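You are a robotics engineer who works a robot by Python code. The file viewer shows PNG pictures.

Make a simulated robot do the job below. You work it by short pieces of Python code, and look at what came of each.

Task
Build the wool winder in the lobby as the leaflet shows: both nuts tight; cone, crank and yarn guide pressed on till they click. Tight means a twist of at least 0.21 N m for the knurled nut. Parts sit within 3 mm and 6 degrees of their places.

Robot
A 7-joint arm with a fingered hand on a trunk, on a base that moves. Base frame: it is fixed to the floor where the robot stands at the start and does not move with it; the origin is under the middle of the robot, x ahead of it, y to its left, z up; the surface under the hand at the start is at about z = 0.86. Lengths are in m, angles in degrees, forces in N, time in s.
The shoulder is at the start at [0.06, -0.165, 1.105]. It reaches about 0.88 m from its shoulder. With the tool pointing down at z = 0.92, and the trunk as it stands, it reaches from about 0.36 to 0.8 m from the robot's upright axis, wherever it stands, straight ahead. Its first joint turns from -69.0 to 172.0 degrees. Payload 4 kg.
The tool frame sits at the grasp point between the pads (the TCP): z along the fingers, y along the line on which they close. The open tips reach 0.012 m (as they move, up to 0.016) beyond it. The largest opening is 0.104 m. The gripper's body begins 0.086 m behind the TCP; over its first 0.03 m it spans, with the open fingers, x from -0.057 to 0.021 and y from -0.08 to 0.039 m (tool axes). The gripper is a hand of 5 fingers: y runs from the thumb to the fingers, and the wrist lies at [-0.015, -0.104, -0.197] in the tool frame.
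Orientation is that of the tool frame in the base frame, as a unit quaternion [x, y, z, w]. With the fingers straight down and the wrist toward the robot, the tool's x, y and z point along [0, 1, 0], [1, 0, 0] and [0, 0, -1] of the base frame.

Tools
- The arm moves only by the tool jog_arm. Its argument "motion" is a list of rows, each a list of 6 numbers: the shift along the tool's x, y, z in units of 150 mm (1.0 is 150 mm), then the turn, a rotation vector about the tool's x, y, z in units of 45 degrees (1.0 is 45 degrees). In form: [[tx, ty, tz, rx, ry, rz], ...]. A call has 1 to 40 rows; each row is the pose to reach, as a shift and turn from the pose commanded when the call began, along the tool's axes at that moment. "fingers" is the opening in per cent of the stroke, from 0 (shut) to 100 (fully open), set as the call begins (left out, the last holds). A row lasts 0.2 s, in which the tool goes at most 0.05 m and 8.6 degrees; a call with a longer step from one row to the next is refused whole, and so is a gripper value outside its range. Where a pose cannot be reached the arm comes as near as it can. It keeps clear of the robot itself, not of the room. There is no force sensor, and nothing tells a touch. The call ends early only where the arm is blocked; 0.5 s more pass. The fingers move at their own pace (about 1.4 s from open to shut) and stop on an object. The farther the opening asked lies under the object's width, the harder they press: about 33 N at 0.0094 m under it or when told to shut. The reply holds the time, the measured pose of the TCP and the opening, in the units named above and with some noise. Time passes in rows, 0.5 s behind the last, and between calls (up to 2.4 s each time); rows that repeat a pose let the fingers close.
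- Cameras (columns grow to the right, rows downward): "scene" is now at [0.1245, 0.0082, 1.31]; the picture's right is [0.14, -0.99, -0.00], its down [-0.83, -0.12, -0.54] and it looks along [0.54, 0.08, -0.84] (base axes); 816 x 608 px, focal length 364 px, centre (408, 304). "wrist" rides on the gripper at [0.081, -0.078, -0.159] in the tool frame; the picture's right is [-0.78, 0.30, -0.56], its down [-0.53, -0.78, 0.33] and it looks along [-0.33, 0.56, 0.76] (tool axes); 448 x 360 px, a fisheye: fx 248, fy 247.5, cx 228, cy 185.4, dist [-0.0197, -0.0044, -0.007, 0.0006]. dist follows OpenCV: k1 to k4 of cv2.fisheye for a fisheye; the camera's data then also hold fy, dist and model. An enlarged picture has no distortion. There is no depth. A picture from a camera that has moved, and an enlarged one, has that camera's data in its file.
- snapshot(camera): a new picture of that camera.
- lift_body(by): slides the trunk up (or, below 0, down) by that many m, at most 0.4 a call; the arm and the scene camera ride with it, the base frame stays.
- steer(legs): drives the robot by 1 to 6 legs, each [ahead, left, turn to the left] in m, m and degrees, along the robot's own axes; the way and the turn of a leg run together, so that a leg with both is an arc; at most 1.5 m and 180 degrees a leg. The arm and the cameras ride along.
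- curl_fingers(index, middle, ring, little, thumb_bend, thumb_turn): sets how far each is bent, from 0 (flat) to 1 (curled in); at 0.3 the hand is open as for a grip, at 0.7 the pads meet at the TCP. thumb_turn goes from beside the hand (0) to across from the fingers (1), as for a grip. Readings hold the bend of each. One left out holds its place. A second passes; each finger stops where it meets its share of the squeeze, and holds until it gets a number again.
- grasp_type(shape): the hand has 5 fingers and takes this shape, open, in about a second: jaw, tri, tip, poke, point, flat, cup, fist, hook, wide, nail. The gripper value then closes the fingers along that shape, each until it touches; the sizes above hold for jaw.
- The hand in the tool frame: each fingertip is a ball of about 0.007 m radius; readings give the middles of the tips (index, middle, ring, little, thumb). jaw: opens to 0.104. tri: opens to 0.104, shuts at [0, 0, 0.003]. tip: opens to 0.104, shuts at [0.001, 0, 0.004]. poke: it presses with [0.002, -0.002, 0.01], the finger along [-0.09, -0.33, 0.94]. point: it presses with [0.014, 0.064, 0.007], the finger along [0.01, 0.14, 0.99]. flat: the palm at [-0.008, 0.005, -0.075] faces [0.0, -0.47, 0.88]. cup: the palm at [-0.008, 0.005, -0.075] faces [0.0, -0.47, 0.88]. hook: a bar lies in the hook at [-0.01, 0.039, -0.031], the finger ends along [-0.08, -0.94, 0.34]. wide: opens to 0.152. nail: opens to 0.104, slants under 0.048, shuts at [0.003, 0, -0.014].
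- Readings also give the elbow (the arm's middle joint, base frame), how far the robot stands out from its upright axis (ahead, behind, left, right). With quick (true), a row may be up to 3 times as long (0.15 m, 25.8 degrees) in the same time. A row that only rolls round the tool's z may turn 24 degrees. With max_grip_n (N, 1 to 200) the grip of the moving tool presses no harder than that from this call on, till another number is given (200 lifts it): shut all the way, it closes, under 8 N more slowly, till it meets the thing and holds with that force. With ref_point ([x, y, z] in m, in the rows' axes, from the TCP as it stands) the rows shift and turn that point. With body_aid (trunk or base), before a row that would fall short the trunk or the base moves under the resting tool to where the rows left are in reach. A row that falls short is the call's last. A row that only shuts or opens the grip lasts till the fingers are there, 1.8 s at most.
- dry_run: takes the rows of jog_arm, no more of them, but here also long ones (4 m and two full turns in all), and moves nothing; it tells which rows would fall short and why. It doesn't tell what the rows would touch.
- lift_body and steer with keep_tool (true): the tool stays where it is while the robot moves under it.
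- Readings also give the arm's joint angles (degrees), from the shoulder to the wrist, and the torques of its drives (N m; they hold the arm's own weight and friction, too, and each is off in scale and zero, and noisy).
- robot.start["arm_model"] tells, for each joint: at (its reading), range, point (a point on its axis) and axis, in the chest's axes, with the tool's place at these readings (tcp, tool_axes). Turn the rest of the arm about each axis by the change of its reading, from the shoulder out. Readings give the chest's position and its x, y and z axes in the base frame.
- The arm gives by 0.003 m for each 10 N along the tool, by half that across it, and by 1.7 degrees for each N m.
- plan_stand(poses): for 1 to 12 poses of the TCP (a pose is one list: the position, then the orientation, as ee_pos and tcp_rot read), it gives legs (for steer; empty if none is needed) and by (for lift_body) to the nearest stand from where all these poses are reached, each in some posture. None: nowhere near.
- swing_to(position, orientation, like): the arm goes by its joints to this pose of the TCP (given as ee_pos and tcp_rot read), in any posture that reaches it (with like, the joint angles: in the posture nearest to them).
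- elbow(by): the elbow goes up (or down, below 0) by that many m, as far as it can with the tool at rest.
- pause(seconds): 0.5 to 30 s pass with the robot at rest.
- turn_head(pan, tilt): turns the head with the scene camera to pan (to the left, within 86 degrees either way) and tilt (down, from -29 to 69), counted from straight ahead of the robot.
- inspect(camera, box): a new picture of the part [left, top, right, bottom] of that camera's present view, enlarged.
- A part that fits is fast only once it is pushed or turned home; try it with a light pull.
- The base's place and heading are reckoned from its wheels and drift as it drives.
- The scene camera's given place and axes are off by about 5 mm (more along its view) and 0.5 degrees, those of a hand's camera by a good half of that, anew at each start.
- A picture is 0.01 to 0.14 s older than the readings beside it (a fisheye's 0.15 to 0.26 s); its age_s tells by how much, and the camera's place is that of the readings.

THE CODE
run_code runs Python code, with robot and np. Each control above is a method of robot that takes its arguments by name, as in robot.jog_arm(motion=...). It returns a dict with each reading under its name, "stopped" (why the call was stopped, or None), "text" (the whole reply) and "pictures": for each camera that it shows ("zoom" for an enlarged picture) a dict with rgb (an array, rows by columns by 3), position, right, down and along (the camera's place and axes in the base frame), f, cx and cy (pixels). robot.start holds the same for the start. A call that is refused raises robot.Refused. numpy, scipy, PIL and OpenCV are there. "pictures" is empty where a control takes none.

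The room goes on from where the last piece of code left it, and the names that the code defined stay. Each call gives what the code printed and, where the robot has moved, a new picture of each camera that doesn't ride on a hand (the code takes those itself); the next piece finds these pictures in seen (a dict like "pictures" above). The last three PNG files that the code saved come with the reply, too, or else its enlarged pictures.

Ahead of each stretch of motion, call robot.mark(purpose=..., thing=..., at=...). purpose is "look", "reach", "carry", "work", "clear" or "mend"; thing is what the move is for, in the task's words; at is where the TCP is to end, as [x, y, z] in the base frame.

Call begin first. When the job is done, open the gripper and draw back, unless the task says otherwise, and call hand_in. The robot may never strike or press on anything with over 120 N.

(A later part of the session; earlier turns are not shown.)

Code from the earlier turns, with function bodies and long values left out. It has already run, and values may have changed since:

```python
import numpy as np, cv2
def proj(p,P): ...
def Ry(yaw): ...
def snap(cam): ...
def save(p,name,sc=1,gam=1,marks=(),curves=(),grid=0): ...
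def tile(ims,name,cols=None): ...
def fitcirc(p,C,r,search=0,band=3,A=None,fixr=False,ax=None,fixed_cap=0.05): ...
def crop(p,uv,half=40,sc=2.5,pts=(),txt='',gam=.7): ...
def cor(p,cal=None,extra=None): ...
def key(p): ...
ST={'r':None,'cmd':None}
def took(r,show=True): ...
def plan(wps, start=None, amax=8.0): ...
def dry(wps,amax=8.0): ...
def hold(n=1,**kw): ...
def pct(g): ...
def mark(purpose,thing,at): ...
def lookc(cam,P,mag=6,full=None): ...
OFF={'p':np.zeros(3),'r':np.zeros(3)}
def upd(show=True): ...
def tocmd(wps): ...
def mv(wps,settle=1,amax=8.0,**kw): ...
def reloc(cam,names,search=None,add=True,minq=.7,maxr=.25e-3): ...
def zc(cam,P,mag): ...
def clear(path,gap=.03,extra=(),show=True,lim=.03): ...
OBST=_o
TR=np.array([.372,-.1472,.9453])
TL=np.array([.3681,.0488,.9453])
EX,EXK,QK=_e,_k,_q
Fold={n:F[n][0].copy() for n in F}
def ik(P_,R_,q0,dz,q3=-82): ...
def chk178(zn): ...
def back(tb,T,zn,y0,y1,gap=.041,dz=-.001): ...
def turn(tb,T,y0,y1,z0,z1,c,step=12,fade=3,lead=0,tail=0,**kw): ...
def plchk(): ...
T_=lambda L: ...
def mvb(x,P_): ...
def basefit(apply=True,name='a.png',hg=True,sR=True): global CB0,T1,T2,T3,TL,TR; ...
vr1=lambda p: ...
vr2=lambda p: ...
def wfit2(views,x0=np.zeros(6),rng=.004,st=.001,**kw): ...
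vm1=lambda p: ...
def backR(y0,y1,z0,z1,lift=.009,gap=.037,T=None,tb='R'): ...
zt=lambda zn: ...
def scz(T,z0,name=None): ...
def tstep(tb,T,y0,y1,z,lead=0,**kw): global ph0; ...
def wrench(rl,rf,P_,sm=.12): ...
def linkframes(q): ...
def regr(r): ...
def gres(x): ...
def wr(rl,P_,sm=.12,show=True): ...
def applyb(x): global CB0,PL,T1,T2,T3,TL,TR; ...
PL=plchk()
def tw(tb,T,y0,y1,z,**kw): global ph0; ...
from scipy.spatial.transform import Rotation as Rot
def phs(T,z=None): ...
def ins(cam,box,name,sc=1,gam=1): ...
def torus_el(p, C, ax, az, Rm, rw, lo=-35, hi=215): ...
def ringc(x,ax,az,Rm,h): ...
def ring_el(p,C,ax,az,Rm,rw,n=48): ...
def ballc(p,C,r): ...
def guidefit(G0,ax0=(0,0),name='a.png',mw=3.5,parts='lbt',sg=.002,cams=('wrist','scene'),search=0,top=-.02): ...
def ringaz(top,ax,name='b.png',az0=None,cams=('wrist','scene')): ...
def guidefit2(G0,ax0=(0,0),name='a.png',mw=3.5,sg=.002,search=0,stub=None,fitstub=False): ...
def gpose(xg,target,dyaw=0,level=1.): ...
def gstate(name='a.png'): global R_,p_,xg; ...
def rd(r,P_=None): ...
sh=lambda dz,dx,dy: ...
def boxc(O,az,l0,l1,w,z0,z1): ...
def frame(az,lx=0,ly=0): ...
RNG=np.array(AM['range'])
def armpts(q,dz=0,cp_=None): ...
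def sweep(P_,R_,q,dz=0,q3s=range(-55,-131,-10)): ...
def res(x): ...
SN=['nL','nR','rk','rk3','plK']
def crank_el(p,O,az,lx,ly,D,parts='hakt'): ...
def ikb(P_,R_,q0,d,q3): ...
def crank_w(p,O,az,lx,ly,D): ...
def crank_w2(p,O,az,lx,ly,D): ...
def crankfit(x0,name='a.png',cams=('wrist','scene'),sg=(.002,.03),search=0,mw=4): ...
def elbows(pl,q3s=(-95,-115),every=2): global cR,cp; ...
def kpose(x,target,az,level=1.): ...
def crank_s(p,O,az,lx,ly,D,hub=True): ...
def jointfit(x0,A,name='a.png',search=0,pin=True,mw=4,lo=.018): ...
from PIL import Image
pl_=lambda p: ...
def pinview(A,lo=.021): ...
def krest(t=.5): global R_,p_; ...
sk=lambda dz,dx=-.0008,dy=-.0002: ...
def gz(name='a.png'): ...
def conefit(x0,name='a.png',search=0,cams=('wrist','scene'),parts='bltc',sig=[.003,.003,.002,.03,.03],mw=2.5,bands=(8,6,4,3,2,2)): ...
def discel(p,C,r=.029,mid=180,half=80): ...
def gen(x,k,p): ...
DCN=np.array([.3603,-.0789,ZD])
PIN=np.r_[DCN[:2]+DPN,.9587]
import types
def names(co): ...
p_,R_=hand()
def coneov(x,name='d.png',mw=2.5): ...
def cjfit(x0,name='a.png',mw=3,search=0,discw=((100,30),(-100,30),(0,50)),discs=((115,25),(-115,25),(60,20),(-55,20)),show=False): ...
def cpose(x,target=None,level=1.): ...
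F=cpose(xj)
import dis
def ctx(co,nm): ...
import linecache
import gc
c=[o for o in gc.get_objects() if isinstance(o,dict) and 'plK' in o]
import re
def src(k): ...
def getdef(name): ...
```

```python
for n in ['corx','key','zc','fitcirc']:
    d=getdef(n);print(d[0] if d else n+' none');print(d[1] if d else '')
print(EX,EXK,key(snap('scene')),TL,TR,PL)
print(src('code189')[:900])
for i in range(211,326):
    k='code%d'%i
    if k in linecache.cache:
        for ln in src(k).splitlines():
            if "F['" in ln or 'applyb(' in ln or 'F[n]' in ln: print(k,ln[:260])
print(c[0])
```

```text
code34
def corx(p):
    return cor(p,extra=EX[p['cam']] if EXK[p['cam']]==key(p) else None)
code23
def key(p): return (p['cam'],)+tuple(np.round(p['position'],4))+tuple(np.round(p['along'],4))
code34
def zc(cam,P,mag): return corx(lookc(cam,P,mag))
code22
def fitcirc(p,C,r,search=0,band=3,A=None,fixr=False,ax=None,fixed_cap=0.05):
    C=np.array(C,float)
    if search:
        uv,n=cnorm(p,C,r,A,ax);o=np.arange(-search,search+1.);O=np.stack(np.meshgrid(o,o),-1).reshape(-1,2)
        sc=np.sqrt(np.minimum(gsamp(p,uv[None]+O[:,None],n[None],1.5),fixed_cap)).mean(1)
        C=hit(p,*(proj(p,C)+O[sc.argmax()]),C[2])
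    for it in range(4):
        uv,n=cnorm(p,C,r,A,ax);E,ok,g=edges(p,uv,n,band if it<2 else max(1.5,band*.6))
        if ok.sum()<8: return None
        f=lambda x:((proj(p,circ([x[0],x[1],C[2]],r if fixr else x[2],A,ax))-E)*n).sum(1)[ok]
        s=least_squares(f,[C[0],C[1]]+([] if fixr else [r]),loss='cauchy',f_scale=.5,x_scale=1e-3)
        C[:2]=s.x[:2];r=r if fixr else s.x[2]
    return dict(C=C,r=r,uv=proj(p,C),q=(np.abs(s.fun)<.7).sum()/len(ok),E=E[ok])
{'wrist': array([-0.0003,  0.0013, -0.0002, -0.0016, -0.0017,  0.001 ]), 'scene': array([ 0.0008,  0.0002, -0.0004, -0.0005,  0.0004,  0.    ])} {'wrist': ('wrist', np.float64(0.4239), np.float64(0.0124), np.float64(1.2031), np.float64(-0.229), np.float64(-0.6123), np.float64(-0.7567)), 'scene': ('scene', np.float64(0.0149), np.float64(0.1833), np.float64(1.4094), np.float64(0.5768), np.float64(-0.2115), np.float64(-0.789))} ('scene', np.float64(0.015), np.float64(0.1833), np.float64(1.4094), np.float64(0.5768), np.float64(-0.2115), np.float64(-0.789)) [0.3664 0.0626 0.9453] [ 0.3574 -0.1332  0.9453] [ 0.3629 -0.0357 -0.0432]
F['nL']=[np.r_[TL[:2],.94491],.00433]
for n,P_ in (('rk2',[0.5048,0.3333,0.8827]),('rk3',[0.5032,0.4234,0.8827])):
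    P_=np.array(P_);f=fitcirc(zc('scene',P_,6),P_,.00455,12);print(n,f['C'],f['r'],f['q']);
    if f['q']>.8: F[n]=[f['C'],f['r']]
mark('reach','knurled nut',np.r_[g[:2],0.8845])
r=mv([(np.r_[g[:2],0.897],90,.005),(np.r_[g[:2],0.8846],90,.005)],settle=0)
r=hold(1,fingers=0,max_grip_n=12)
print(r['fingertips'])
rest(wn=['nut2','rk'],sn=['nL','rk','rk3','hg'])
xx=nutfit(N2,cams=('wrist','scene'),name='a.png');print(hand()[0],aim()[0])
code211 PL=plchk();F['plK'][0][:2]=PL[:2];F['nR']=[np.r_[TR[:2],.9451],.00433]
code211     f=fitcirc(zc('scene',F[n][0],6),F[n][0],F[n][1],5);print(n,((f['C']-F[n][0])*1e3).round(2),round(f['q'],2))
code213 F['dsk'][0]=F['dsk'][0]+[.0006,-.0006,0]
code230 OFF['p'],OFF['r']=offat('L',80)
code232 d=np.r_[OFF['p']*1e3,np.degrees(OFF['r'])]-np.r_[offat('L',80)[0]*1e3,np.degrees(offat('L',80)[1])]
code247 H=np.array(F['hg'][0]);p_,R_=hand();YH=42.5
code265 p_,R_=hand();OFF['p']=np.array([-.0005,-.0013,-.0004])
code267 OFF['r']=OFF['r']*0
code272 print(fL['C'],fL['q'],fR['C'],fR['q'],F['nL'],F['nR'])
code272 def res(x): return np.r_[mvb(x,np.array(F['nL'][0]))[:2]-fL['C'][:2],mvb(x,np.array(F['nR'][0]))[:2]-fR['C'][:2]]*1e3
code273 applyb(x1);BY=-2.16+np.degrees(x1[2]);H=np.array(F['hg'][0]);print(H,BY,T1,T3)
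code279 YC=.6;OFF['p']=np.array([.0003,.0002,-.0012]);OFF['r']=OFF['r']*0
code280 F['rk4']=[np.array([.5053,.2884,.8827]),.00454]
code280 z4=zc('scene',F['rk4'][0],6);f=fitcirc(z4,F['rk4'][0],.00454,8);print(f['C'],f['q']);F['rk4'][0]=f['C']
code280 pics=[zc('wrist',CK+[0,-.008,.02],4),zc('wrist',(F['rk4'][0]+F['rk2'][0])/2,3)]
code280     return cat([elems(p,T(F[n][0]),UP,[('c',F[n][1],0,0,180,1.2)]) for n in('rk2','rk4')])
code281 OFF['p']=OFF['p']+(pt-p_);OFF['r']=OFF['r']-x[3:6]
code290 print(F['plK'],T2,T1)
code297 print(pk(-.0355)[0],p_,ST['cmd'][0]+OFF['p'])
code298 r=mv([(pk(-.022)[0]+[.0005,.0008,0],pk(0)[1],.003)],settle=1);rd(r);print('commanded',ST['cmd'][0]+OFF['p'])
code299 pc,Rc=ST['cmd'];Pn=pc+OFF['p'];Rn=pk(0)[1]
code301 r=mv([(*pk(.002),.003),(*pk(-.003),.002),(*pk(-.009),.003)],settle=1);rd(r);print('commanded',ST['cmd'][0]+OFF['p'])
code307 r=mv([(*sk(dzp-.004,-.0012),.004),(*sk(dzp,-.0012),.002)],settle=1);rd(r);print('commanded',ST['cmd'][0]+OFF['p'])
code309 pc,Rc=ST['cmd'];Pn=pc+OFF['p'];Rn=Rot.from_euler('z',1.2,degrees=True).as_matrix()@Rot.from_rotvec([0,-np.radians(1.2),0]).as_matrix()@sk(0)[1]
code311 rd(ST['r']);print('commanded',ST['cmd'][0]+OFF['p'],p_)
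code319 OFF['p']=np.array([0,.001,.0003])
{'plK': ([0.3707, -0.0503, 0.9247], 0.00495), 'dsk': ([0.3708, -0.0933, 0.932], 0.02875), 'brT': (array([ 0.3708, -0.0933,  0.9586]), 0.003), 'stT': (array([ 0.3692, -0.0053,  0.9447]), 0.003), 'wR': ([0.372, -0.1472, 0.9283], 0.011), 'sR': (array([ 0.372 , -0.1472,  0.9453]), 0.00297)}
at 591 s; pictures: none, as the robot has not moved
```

```python
F={'nL':[np.r_[TL[:2],.94491],.00433],'nR':[np.r_[TR[:2],.9451],.00433],'plK':[np.array([.3619,-.0354,.9247]),.00495],'rk':[np.array([.5043,.3783,.8827]),.00454],'rk3':[np.array([.5032,.4234,.8827]),.00454]}
ex_=EX['scene'].copy();ims=[]
for n_ in F:
    Cs=[]
    for rep in range(3):
        z_=cor(lookc('scene',F[n_][0],6),extra=ex_);f_=fitcirc(z_,F[n_][0],F[n_][1],6);Cs.append(f_['C'])
    print(n_,((np.mean(Cs,0)-F[n_][0])*1e3).round(2),np.std(Cs,0).max().round(5),round(f_['r']*1e3,2),round(f_['q'],2));ims.append(crop(z_,f_['uv'],40,3,f_['E']))
    F[n_][0]=np.mean(Cs,0)
tile(ims,'b.png')
krest(0);print(p_)
x0=[*(p_+R_@np.array([-.0007,.0005,.0729])),0,0];xj=cjfit(x0);xj=cjfit(xj)
```

```text
nL [0.1 0.  0. ] 0.0 4.37 1.0
nR [-0.06 -0.08  0.  ] 1e-05 4.34 1.0
plK [ 1.11 -0.33  0.  ] 0.0 5.05 0.97
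rk [-0.28  0.01  0.  ] 0.0 4.55 1.0
rk3 [ 0.18 -0.11  0.  ] 0.0 4.55 1.0
scene reloc [ 0.6  0.2 -0.4 -0.6  0.7  0. ] {'nL': 0.04, 'nR': 0.01, 'rk': 0.01, 'rk3': 0.02, 'plK': 0.02}
wrist reloc [-1.   0.4  0.3 -1.7  0.3  5.3] {'nR': 0.09, 'plK': 0.09}
[ 0.3625 -0.0774  1.0322]
foot [ 0.3612 -0.0784  0.9593] lean [-0.18 -0.18] pin [ 0.36   -0.0791  0.9587] foot-pin mm [1.19 0.73 0.62] woff [-0.03 -0.01 -0.07] in hand [-0.0008  0.0005  0.073 ] [-0.014  0.007 -1.   ]
foot [ 0.3612 -0.0784  0.9593] lean [-0.18 -0.14] pin [ 0.36   -0.0791  0.9587] foot-pin mm [1.2  0.68 0.59] woff [-0.03 -0.02 -0.05] in hand [-0.0008  0.0005  0.073 ] [-0.014  0.006 -1.   ]
at 591 s; pictures: b.png, a.png
```

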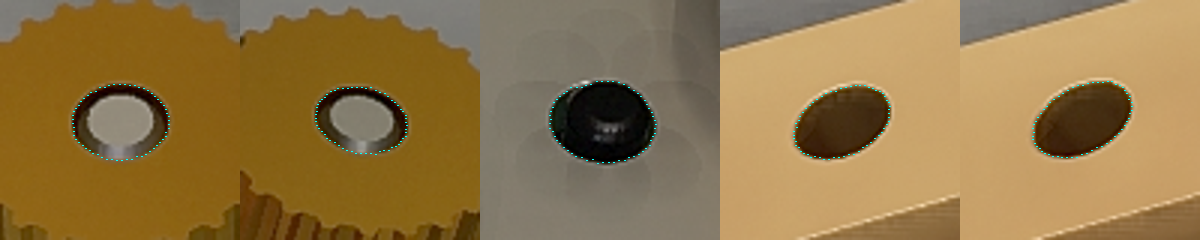

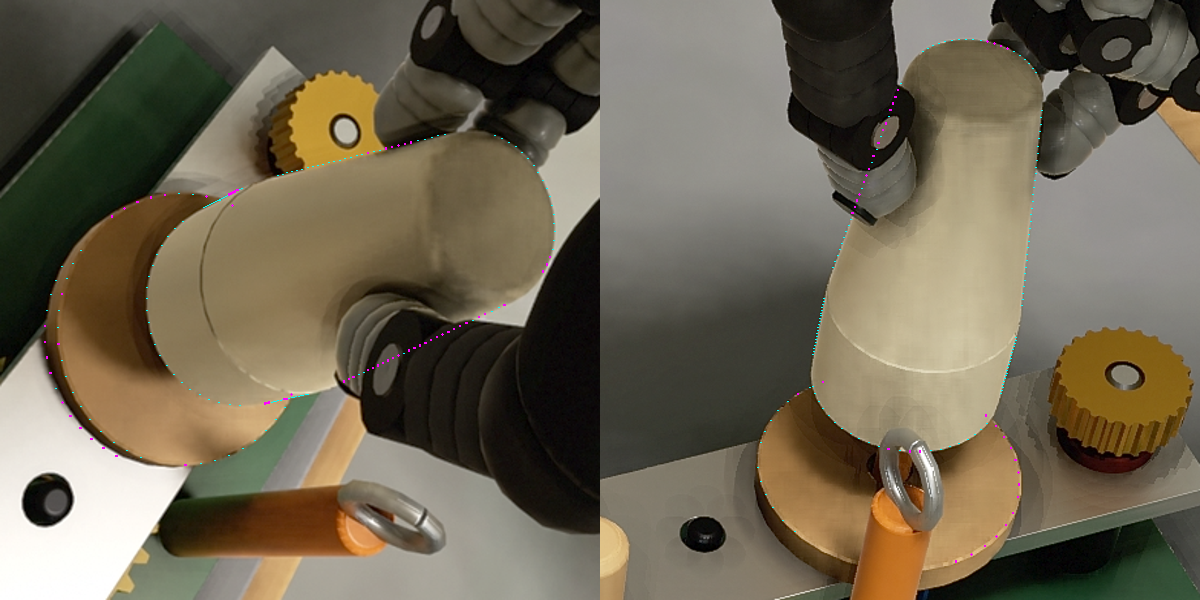

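```python
upd()
cps=cpose(xj)
mark('carry','cone',cps(-.008)[0])
r=mv([(*cps(.0006),.002),(*cps(-.002),.002),(*cps(-.008),.003)],settle=1);rd(r);print('commanded',ST['cmd'][0]+OFF['p'])
krest(.5);print(p_)
x0=[*(p_+R_@np.array([-.0007,.0005,.0729])),0,0];xj=cjfit(x0);xj=cjfit(xj)
```

```text
hand [ 0.3625 -0.0774  1.0322] yaw -80.55 down [-0.55 -0.34] off [ 0.8  1.  -0.9] [-0.35  0.19 -0.19]
t 591.9 pos [0.3599, -0.0772, 1.0246] yaw -80.4 tilt 0.58 gap 0.0219 stop None 
   q [119.9, 54.6, -122.1, 116.8, 76.7, -104.0, 135.7] elbow [0.136, -0.2197, 1.2932] chest [-0.1076, 0.2118, 1.1981]
t 591.9 [0.3599, -0.0772, 1.0246] gap 0.0219 [ 6.9 16.9  4.3] [-8.9 18.3  4. ] [ -0.5 -18.7   3.1] F(base, on the part) [-0.9 -0.8  0.2] M [ 0.12 -0.11  0.04] None
commanded [ 0.3616 -0.0779  1.0236]
scene reloc [ 0.6  0.2 -0.4 -0.5  0.8 -0. ] {'nL': 0.04, 'nR': 0.04, 'rk': 0.01, 'rk3': 0.02, 'plK': 0.02}
wrist reloc [ 0.2  2.  -0.8 -3.7  1.5  3.6] {'nR': 0.1, 'plK': 0.08}
[ 0.3614 -0.0774  1.0245]
foot [ 0.3594 -0.0785  0.9517] lean [0.11 0.1 ] pin [ 0.3598 -0.0791  0.9587] foot-pin mm [-0.35  0.6  -7.04] woff [ 0.19 -0.02  0.14] in hand [-0.0012  0.0007  0.0727] [-0.009  0.001 -1.   ]
foot [ 0.3594 -0.0785  0.9517] lean [0.11 0.08] pin [ 0.3598 -0.0791  0.9587] foot-pin mm [-0.35  0.59 -7.05] woff [ 0.18 -0.03  0.12] in hand [-0.0012  0.0007  0.0727] [-0.009  0.002 -1.   ]
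at 593 s; pictures: scene, a.png
```

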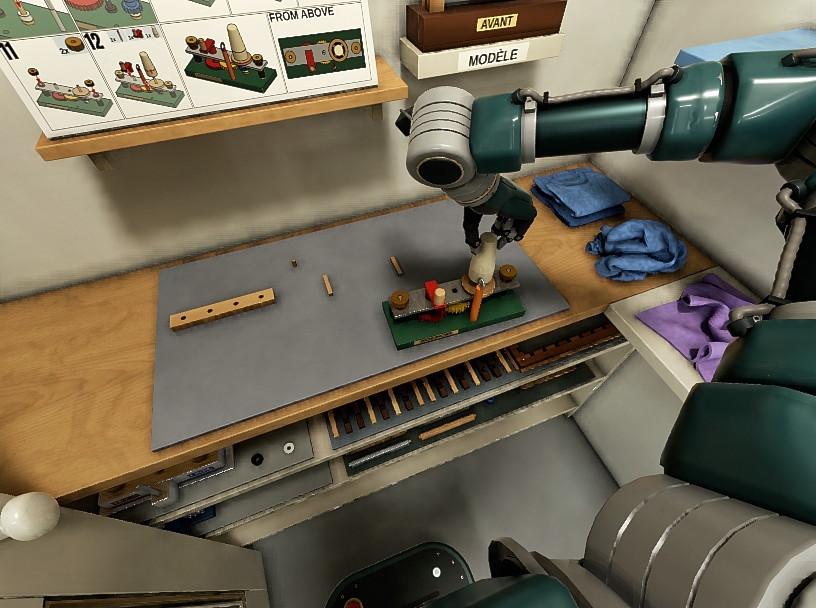

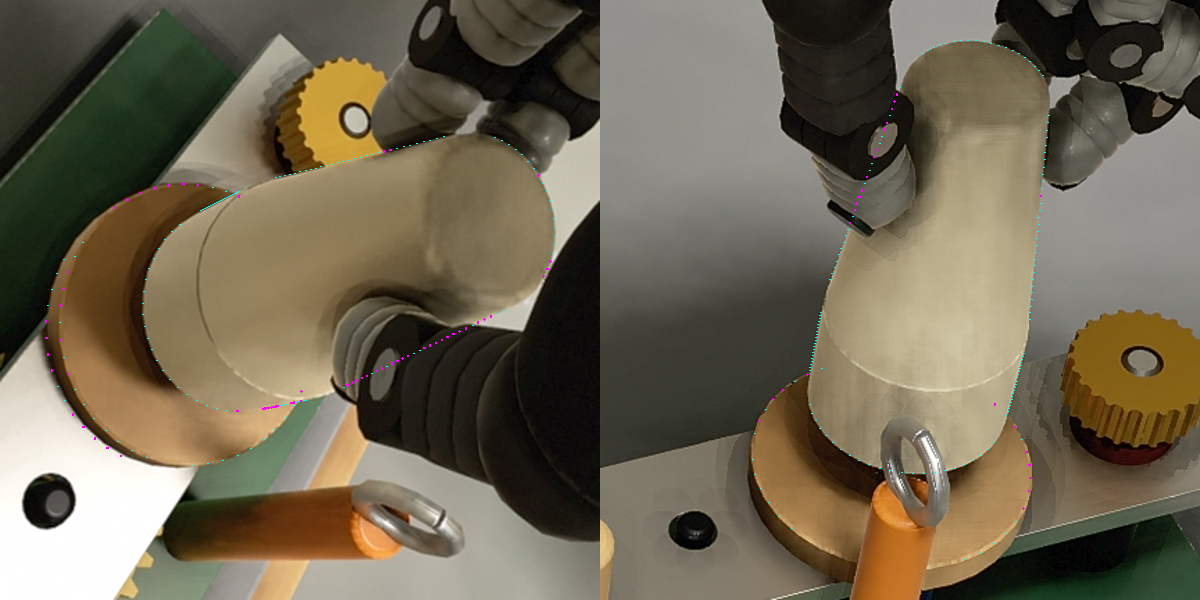

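```python
mark('work','cone',cps(-.028)[0])
r=mv([(*cps(-.022),.006),(*cps(-.028),.003)],settle=1,fingers=0,max_grip_n=28);rd(r);print('commanded',ST['cmd'][0]+OFF['p'])
krest(.5);print(p_);rd(ST['r'])
x0=[*(p_+R_@np.array([-.0012,.0007,.0727])),0,0];xj=cjfit(x0);xj=cjfit(xj)
```

```text
t 594.1 pos [0.3605, -0.077, 1.0073] yaw -80.4 tilt 0.49 gap 0.0194 stop None 
   q [117.6, 54.6, -122.7, 117.0, 74.7, -102.6, 137.1] elbow [0.1386, -0.2193, 1.2873] chest [-0.108, 0.2121, 1.1981]
t 594.1 [0.3605, -0.077, 1.0073] gap 0.0194 [ 9.2 17.2  2.7] [-8.6 19.6  4.7] [ -1.1 -17.7   2.9] F(base, on the part) [ 0.6 -0.1 -4.5] M [ 0.05  0.07 -0.09] None
commanded [ 0.3616 -0.0779  1.0036]
scene reloc [ 0.6  0.2 -0.4 -0.6  0.7 -0. ] {'nL': 0.05, 'nR': 0.04, 'rk': 0.01, 'rk3': 0.02, 'plK': 0.04}
wrist reloc [-1.5  1.4 -0.9 -1.6 -1.6  0.2] {'plK': 0.02}
[ 0.3618 -0.0784  1.0054]
t 594.6 [0.3606, -0.077, 1.0072] gap 0.0194 [ 9.2 17.2  2.7] [-8.6 19.6  4.7] [ -1.1 -17.7   2.9] F(base, on the part) [ 0.4  0.3 -3.9] M [ 0.07  0.1  -0.05] None
foot [ 0.36   -0.0795  0.9335] lean [-0.25 -0.11] pin [ 0.3598 -0.0795  0.9587] foot-pin mm [  0.2    0.04 -25.22] woff [ 0.14 -0.34 -0.77] in hand [-0.0012  0.0007  0.0727] [-0.013  0.006 -1.   ]
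foot [ 0.3599 -0.0795  0.9335] lean [-0.26 -0.1 ] pin [ 0.3598 -0.0795  0.9587] foot-pin mm [  0.19   0.04 -25.21] woff [ 0.15 -0.35 -0.81] in hand [-0.0012  0.0008  0.0727] [-0.013  0.005 -1.   ]
at 595 s; pictures: scene, a.png
```

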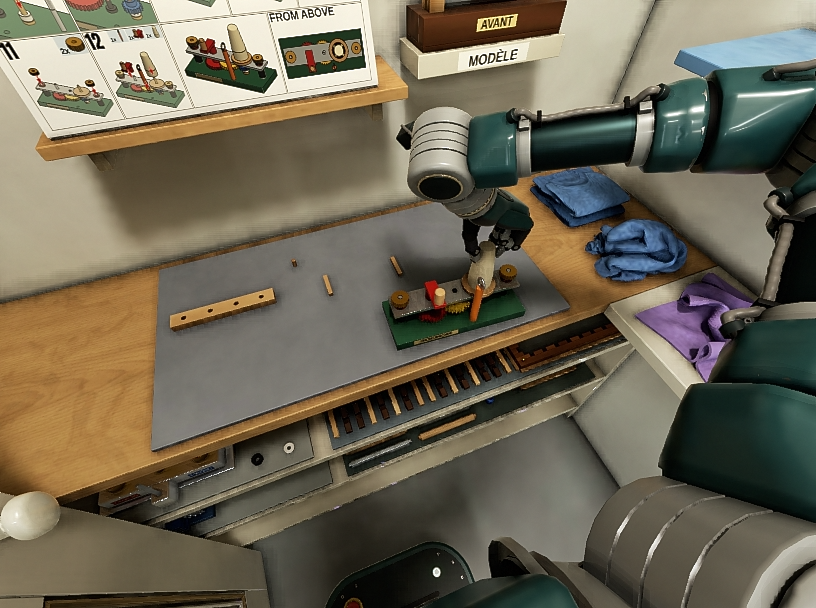

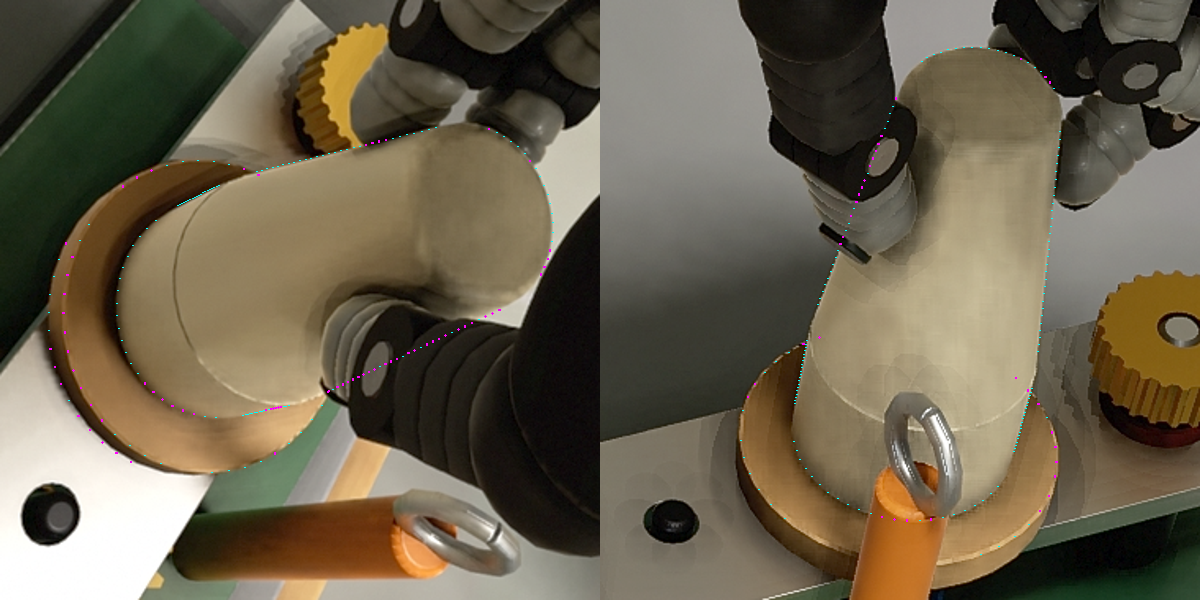

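```python
xj0=xj.copy();zc0=zc('scene',DCN+[0,0,.02],6)
mark('work','cone',cps(-.026)[0])
r=mv([(*cps(-.036),.004),(*cps(-.0415),.002)],settle=1);rd(r);print('commanded',ST['cmd'][0]+OFF['p'])
krest(0);print(p_)
xj=cjfit([*xj0[:2],xj0[2]-.0005,*xj0[3:5]]);xj=cjfit(xj);zc1=zc('scene',DCN+[0,0,.02],6)
```

```text
t 595.8 pos [0.3616, -0.0782, 1.0047] yaw -80.4 tilt 0.65 gap 0.0196 stop None 
   q [116.9, 54.8, -122.6, 116.6, 73.7, -102.1, 137.0] elbow [0.1402, -0.2198, 1.2842] chest [-0.1121, 0.214, 1.1966]
t 595.8 [0.3616, -0.0782, 1.0047] gap 0.0196 [ 8.4 17.5  4.2] [-10.   18.8   3.9] [ -1.1 -17.7   2.9] F(base, on the part) [  1.2  -1.8 -28.3] M [0.11 0.03 0.09] None
commanded [ 0.3616 -0.0779  0.9901]
scene reloc [ 0.6  0.2 -0.3 -0.6  0.8  0. ] {'nL': 0.04, 'nR': 0.04, 'rk': 0.02, 'rk3': 0.02, 'plK': 0.03}
wrist reloc [-0.9  1.1 -0.7 -1.3 -1.   0. ] {'plK': 0.01}
[ 0.3629 -0.0781  1.0062]
foot [ 0.3602 -0.0796  0.9335] lean [ 0.16 -0.5 ] pin [ 0.3597 -0.0794  0.9587] foot-pin mm [  0.46  -0.23 -25.23] woff [ 0.44 -0.12  0.57] in hand [-0.0027  0.0006  0.0721] [ 0.004  0.018 -1.   ]
foot [ 0.3602 -0.0796  0.9335] lean [ 0.14 -0.51] pin [ 0.3597 -0.0794  0.9587] foot-pin mm [  0.46  -0.22 -25.24] woff [ 0.45 -0.13  0.47] in hand [-0.0027  0.0006  0.0722] [ 0.003  0.018 -1.   ]
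at 596 s; pictures: scene, a.png
```

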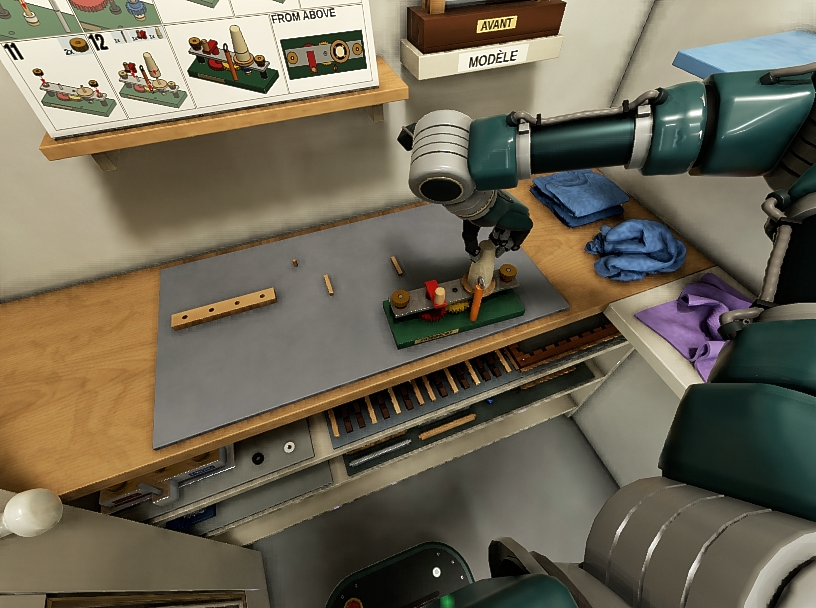

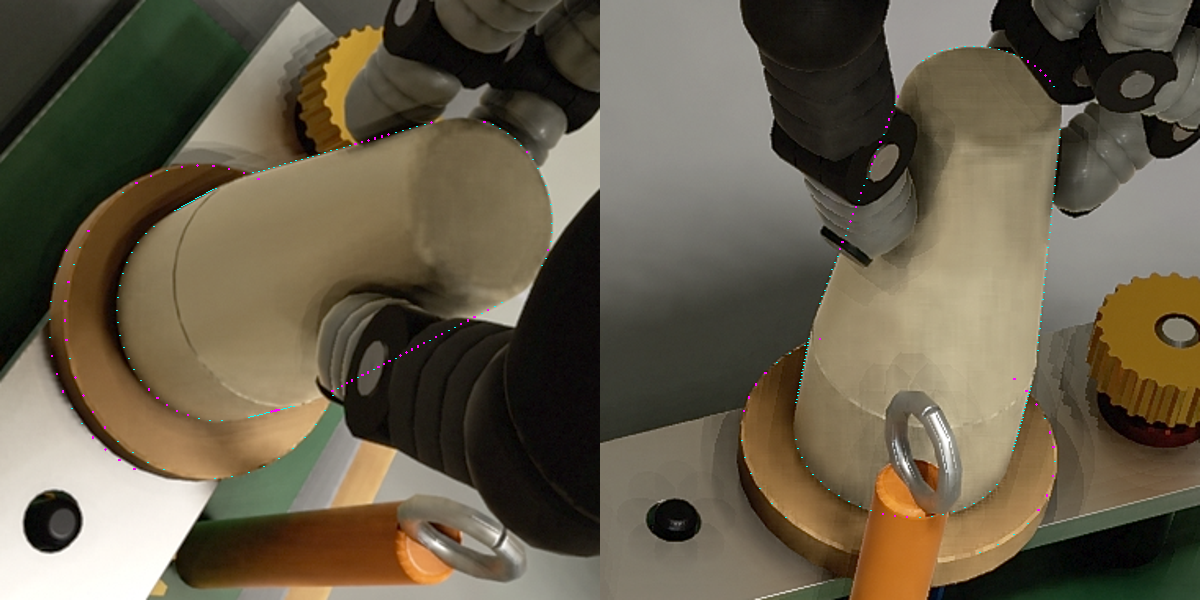

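```python
mark('work','cone',cps(-.0235)[0])
r=mv([(*cps(-.029),.005),(*cps(-.0235),.0015)],settle=1);rd(r);print('commanded',ST['cmd'][0]+OFF['p'])
krest(.5);print(p_);rd(ST['r'])
xj=cjfit([*xj0[:2],xj0[2]+.001,*xj0[3:5]]);xj=cjfit(xj);zc2=zc('scene',DCN+[0,0,.02],6)
```

```text
t 597.5 pos [0.3603, -0.0785, 1.0066] yaw -80.2 tilt 0.51 gap 0.0177 stop None 
   q [118.6, 54.4, -123.4, 117.0, 75.4, -102.4, 136.9] elbow [0.1394, -0.2161, 1.2887] chest [-0.1084, 0.2107, 1.1979]
t 597.5 [0.3603, -0.0785, 1.0066] gap 0.0177 [ 9.5 16.5  3.6] [-10.   18.8   3.9] [ -1.1 -17.7   2.9] F(base, on the part) [-1.2  0.6  2.5] M [ 0.09 -0.02 -0.03] None
commanded [ 0.3616 -0.0779  1.0081]
scene reloc [ 0.6  0.2 -0.3 -0.6  0.7  0. ] {'nL': 0.06, 'nR': 0.03, 'rk': 0.02, 'rk3': 0.01, 'plK': 0.02}
wrist reloc [-0.9  0.2 -0.3 -0.3 -0.9  0.3] {'plK': 0.01}
[ 0.3621 -0.0781  1.0096]
t 598.0 [0.3602, -0.0784, 1.0067] gap 0.0176 [ 9.5 16.5  3.6] [-10.   18.8   3.9] [ -1.1 -17.7   2.9] F(base, on the part) [-0.1  1.2  2.4] M [-0.02  0.06 -0.04] None
foot [ 0.3597 -0.0796  0.9349] lean [-0.35 -0.57] pin [ 0.3597 -0.0797  0.9587] foot-pin mm [ -0.03   0.14 -23.77] woff [ 0.75 -0.09  1.03] in hand [-0.0011  0.001   0.0737] [-0.018  0.013 -1.   ]
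foot [ 0.3597 -0.0796  0.9349] lean [-0.35 -0.59] pin [ 0.3598 -0.0797  0.9587] foot-pin mm [ -0.04   0.1  -23.83] woff [ 0.73 -0.04  1.11] in hand [-0.0011  0.001   0.0737] [-0.018  0.014 -1.   ]
at 598 s; pictures: scene, a.png
```

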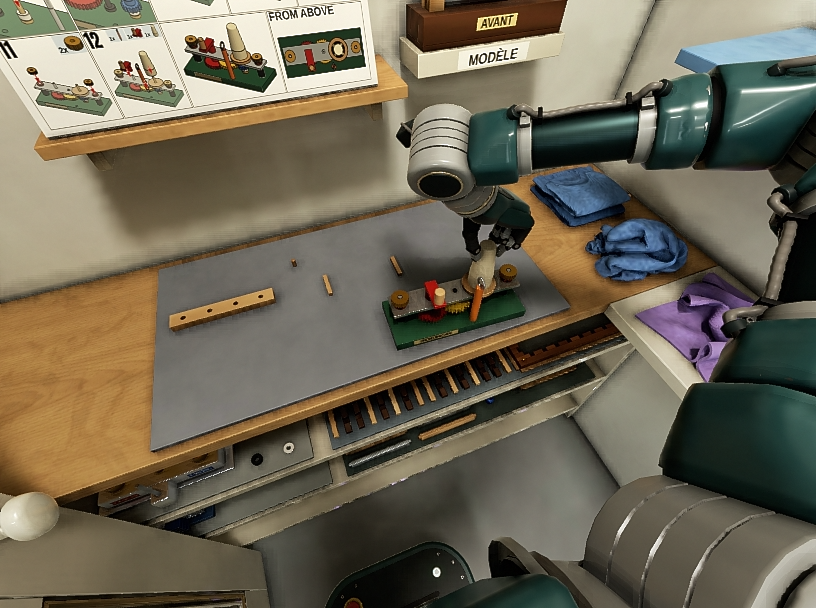

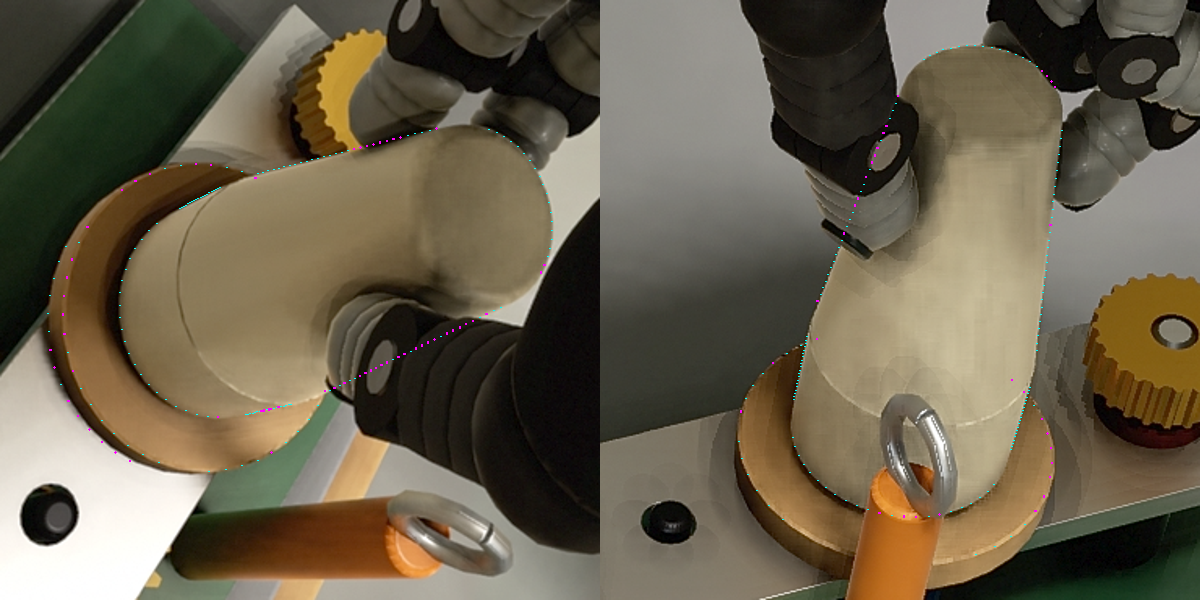

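```python
r=mv([(*cps(-.0223),.0006)],settle=1);rd(r);print('commanded',ST['cmd'][0]+OFF['p'])
krest(.5);print(p_);rd(ST['r'])
xj=cjfit([*xj0[:2],xj0[2]+.0015,*xj0[3:5]]);xj=cjfit(xj);zc3=zc('scene',DCN+[0,0,.02],6)
M=Image.new('RGB',(1200,800))
for i,z_ in enumerate((zc0,zc1,zc2,zc3)):
    M.paste(crop(z_,proj(z_,DCN+[-.015,.012,-.018]),75,4,gam=.6).resize((600,600)).crop((0,100,600,500)),(600*(i%2),400*(i//2)))
M.save('b.png')
```

```text
t 598.7 pos [0.3619, -0.0774, 1.0075] yaw -80.2 tilt 0.67 gap 0.0174 stop None 
   q [118.6, 54.3, -123.3, 116.9, 75.5, -102.5, 136.8] elbow [0.1394, -0.2161, 1.2887] chest [-0.108, 0.2104, 1.1978]
t 598.7 [0.3619, -0.0774, 1.0075] gap 0.0174 [ 9.5 16.5  3.6] [-11.   18.9   5.1] [ -1.1 -17.7   2.9] F(base, on the part) [0.7 0.7 5.8] M [ 0.05  0.11 -0.08] None
commanded [ 0.3616 -0.0779  1.0093]
scene reloc [ 0.6  0.2 -0.3 -0.6  0.7  0. ] {'nL': 0.05, 'nR': 0.06, 'rk': 0.02, 'rk3': 0.01, 'plK': 0.06}
wrist reloc [-0.8  0.9 -0.6 -1.1 -0.9  0. ] {'plK': 0.01}
[ 0.3625 -0.0783  1.0086]
t 599.2 [0.3621, -0.0774, 1.0076] gap 0.0174 [ 9.5 16.5  3.6] [-11.   18.9   5.1] [ -1.1 -17.7   2.9] F(base, on the part) [0.2 0.3 6.2] M [ 0.06  0.03 -0.04] None
foot [ 0.36   -0.0795  0.9352] lean [ 0.15 -0.46] pin [ 0.3597 -0.0799  0.9587] foot-pin mm [  0.34   0.31 -23.46] woff [ 0.35 -0.09 -0.  ] in hand [-0.0015  0.0006  0.0734] [-0.009  0.013 -1.   ]
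foot [ 0.36   -0.0795  0.9353] lean [ 0.14 -0.45] pin [ 0.3597 -0.0798  0.9587] foot-pin mm [  0.34   0.29 -23.42] woff [ 0.37 -0.12 -0.06] in hand [-0.0015  0.0006  0.0734] [-0.009  0.013 -1.   ]
at 599 s; pictures: scene, a.png, b.png
```

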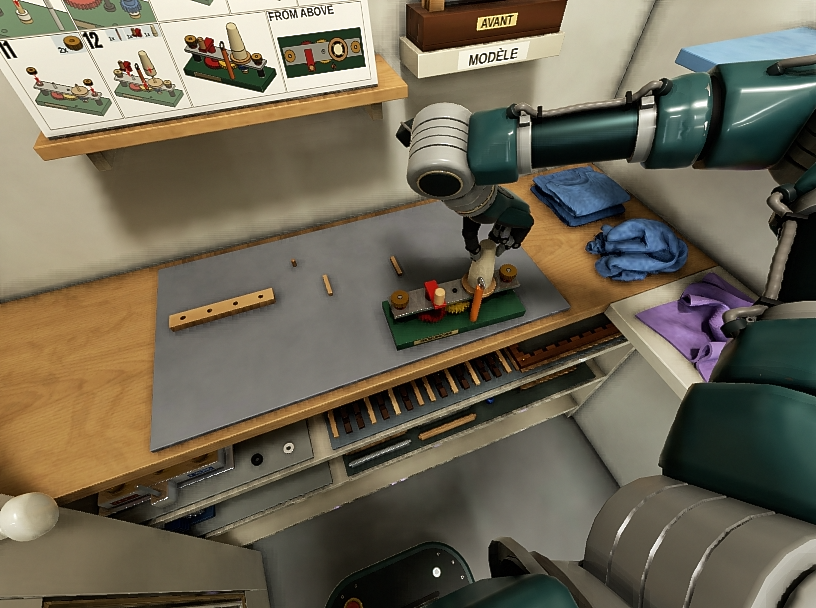

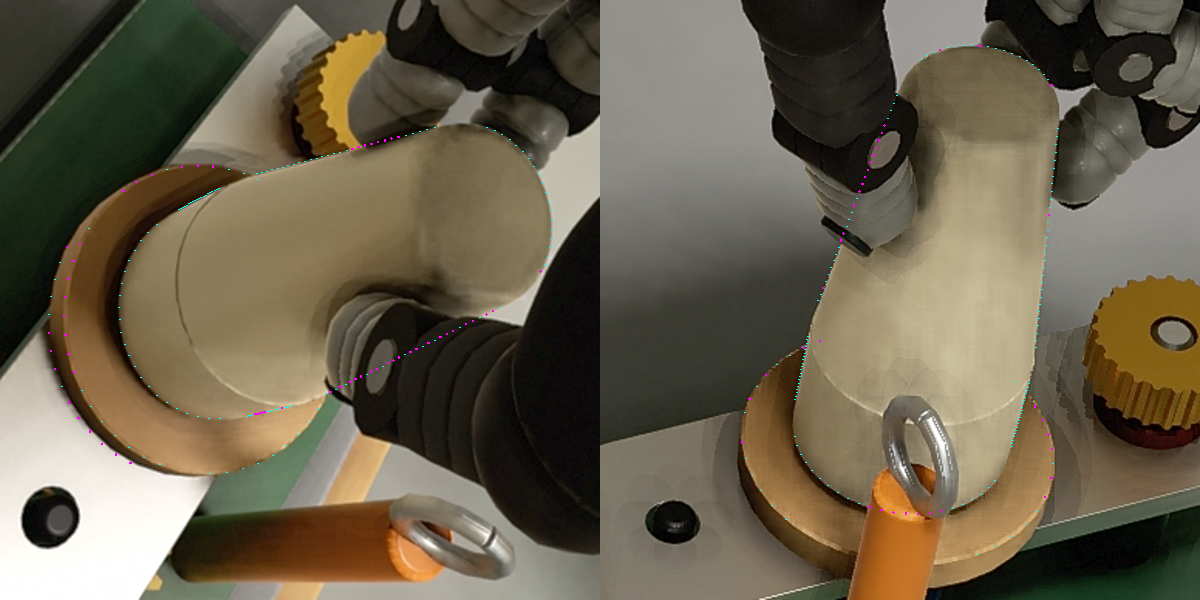

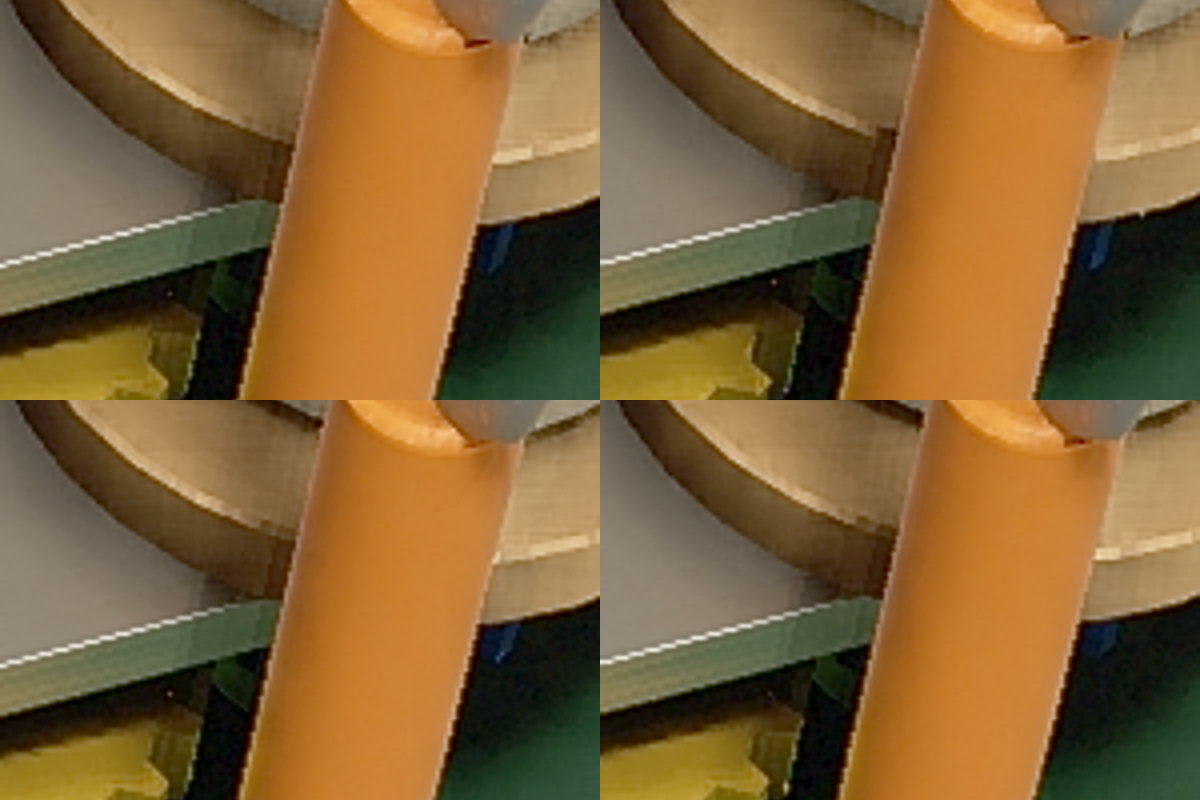

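```python
OBST['cone']=('c',PIN[:2].copy(),.0135,1.0185)
q0=np.array(ST['r']['joint angles'])
for P_,yw,tl in (([.36,-.078,1.06],-80,0),([.36,-.03,1.11],-80,15),([.33,.03,1.14],-75,25),([.30,.05,1.15],-75,30),([.38,.06,1.13],-75,15),([.28,-.05,1.14],-80,30)):
    R=Rot.from_rotvec(np.radians(-tl)*np.array([.35,.94,0])).as_matrix()@Ry(yw)
    q=ik(np.array(P_),R,q0,0,-123);print(P_,yw,tl,R[:,2].round(2),q.round(0),np.minimum(q-RNG[:,0],RNG[:,1]-q).round(0))
```

```text
[0.36, -0.078, 1.06] -80 0 [ 0.  0. -1.] [ 126.   55. -123.  116.   80. -105.  132.] [44. 78. 24. 28. 84. 10. 40.]
[0.36, -0.03, 1.11] -80 15 [ 0.24 -0.09 -0.97] [ 133.   47. -123.  124.   80. -107.  149.] [37. 70. 24. 20. 84.  8. 23.]
[0.33, 0.03, 1.14] -75 25 [ 0.4  -0.15 -0.91] [ 140.   35. -123.  133.   85. -107.  163.] [30. 58. 24. 11. 79.  8.  9.]
[0.3, 0.05, 1.15] -75 30 [ 0.47 -0.17 -0.87] [ 145.   28. -123.  138.   91. -106.  174.] [25. 51. 24.  6. 73.  9. -2.]
[0.38, 0.06, 1.13] -75 15 [ 0.24 -0.09 -0.97] [ 136.   29. -123.  117.   90. -102.  151.] [34. 52. 24. 27. 74. 13. 21.]
[0.28, -0.05, 1.14] -80 30 [ 0.47 -0.17 -0.87] [ 142.   55. -123.  146.   76. -117.  164.] [28. 78. 24. -2. 88. -2.  8.]
at 599 s; pictures: none, as the robot has not moved
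```

```python
Pd,Rd=cps(-.0262)
Re=Rot.from_rotvec(np.radians(-15)*np.array([.35,.94,0])).as_matrix()@Ry(-78)
Rm=Rot.from_rotvec(np.radians(-3)*np.array([.35,.94,0])).as_matrix()@Rd
WB=[(Pd+[0,0,.04],Rd,.014),(Pd+[.003,.012,.072],Rm,.03),(np.array([.375,.06,1.13]),Re,.04)]
st=tocmd([(Pd,Rd)])[0]
pl=plan(tocmd(WB),start=st);print(len(pl))
for P_,R in pl: print(P_.round(4))
clear(pl,.048,lim=.04);elbows(pl,q3s=(-123,-105),every=2)
print(dry(tocmd([(Pd,Rd,.002)]+WB)))
```

```text
8
[ 0.3607 -0.0789  1.0193]
[ 0.3607 -0.0789  1.0323]
[ 0.3607 -0.0789  1.0453]
[ 0.3629 -0.0699  1.0702]
[ 0.3657 -0.0434  1.0881]
[ 0.3685 -0.0093  1.1024]
[0.3713 0.0249 1.1166]
[0.3742 0.059  1.1309]
clearance mm (row, sphere): {'ring': (24, 0, 21), 'cone': (9, 0, 25)} of 8
-123 [([0.14, -0.22, 1.29], 12), ([0.13, -0.22, 1.3], 10), ([0.14, -0.2, 1.34], 9), ([0.16, -0.14, 1.39], 11), ([0.17, -0.1, 1.41], 12)]
-105 [([0.14, -0.23, 1.24], 3), ([0.14, -0.23, 1.26], 1), ([0.15, -0.21, 1.29], -1), ([0.19, -0.16, 1.32], -2), ([0.2, -0.13, 1.34], -2)]
every row is in reach
fingertips at the last pose, as now bent (base frame): [[0.388, 0.046, 1.131], [0.369, 0.039, 1.126], [0.333, 0.065, 1.188], [0.32, 0.064, 1.19], [0.37, 0.077, 1.125]]
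None
at 599 s; pictures: scene
```

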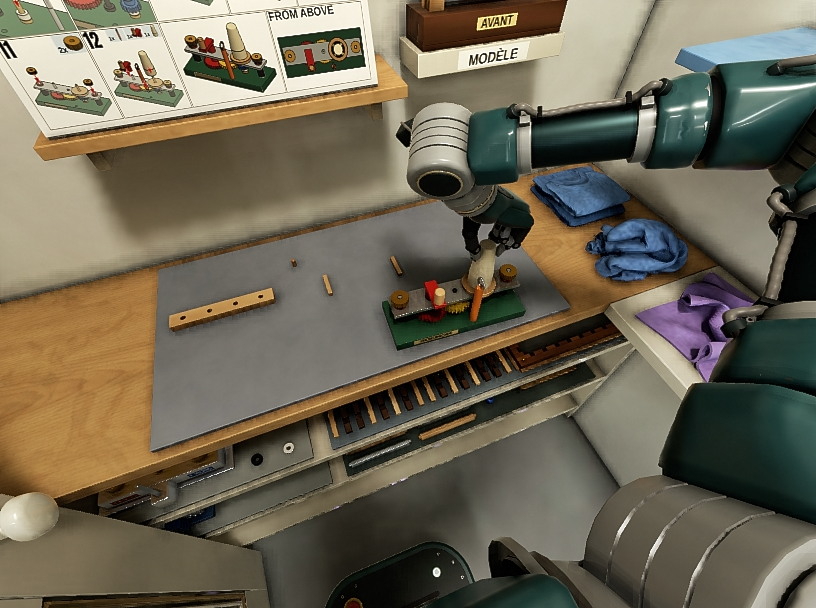

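```python
clear([(Pd,Rd)]+pl[:1],.065,lim=.04);clear(pl[1:],.104,lim=.04)
mark('work','cone',Pd)
r=mv([(Pd,Rd,.002)],settle=0);rd(r)
mark('clear','cone',WB[-1][0])
r=hold(1,fingers=pct(.048),max_grip_n=200);rd(r)
assert r['finger_gap']>.04
r=mv(WB,settle=0,fingers=100);rd(r)
took(robot.pause(seconds=.5),False)
reloc('scene',SN,add=False)
z_=zc('scene',np.array([.355,-.035,.94]),3.6);save(z_,'a.png',1.6,.7)
```

```text
clearance mm (row, sphere): {'guide': (34, 0, 21), 'ring': (20, 0, 21), 'cone': (13, 0, 28)} of 2
clearance mm (row, sphere): {'cone': (38, 0, 25)} of 7
t 600.0 pos [0.3594, -0.079, 1.0072] yaw -80.2 tilt 0.49 gap 0.0179 stop None 
   q [118.4, 54.5, -123.3, 117.0, 75.1, -102.4, 137.0] elbow [0.1389, -0.2185, 1.2875] chest [-0.1085, 0.2108, 1.198]
t 600.0 [0.3594, -0.079, 1.0072] gap 0.0179 [ 8.2 17.4  4.5] [-10.5  18.3   4.8] [  0.1 -17.8   2.8] F(base, on the part) [ 0.8 -0.3 -0.8] M [0.07 0.04 0.05] None
t 601.7 pos [0.3602, -0.078, 1.0063] yaw -80.2 tilt 0.62 gap 0.0482 stop None 
   q [118.3, 54.5, -123.3, 117.1, 75.2, -102.3, 137.1] elbow [0.1358, -0.2194, 1.2868] chest [-0.1086, 0.2109, 1.1979]
t 601.7 [0.3602, -0.078, 1.0063] gap 0.0482 [ 8.8 31.   3.8] [-8.2 30.8  3.5] [  0.  -33.5   3.2] F(base, on the part) [-0.  -0.4 -0.7] M [ 0.08 -0.02  0.01] None
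t 604.4 pos [0.3742, 0.0632, 1.1325] yaw -78.5 tilt 15.00 gap 0.0982 stop None 
   q [135.0, 28.7, -121.4, 116.9, 91.6, -103.8, 154.7] elbow [0.1721, -0.0999, 1.408] chest [-0.1083, 0.2121, 1.198]
t 604.4 [0.3742, 0.0632, 1.1325] gap 0.0982 [ 8.7 56.9  3.1] [-7.9 58.3  4.3] [ -0.1 -59.9   1.5] F(base, on the part) [-0.1  0.7 -0.1] M [-0.03  0.02 -0.16] None
scene reloc [ 0.6  0.2 -0.4 -0.5  0.7  0.1] {'nL': 0.05, 'nR': 0.04, 'rk': 0.02, 'rk3': 0.02, 'plK': 0.03}
at 605 s; pictures: scene, a.png
```

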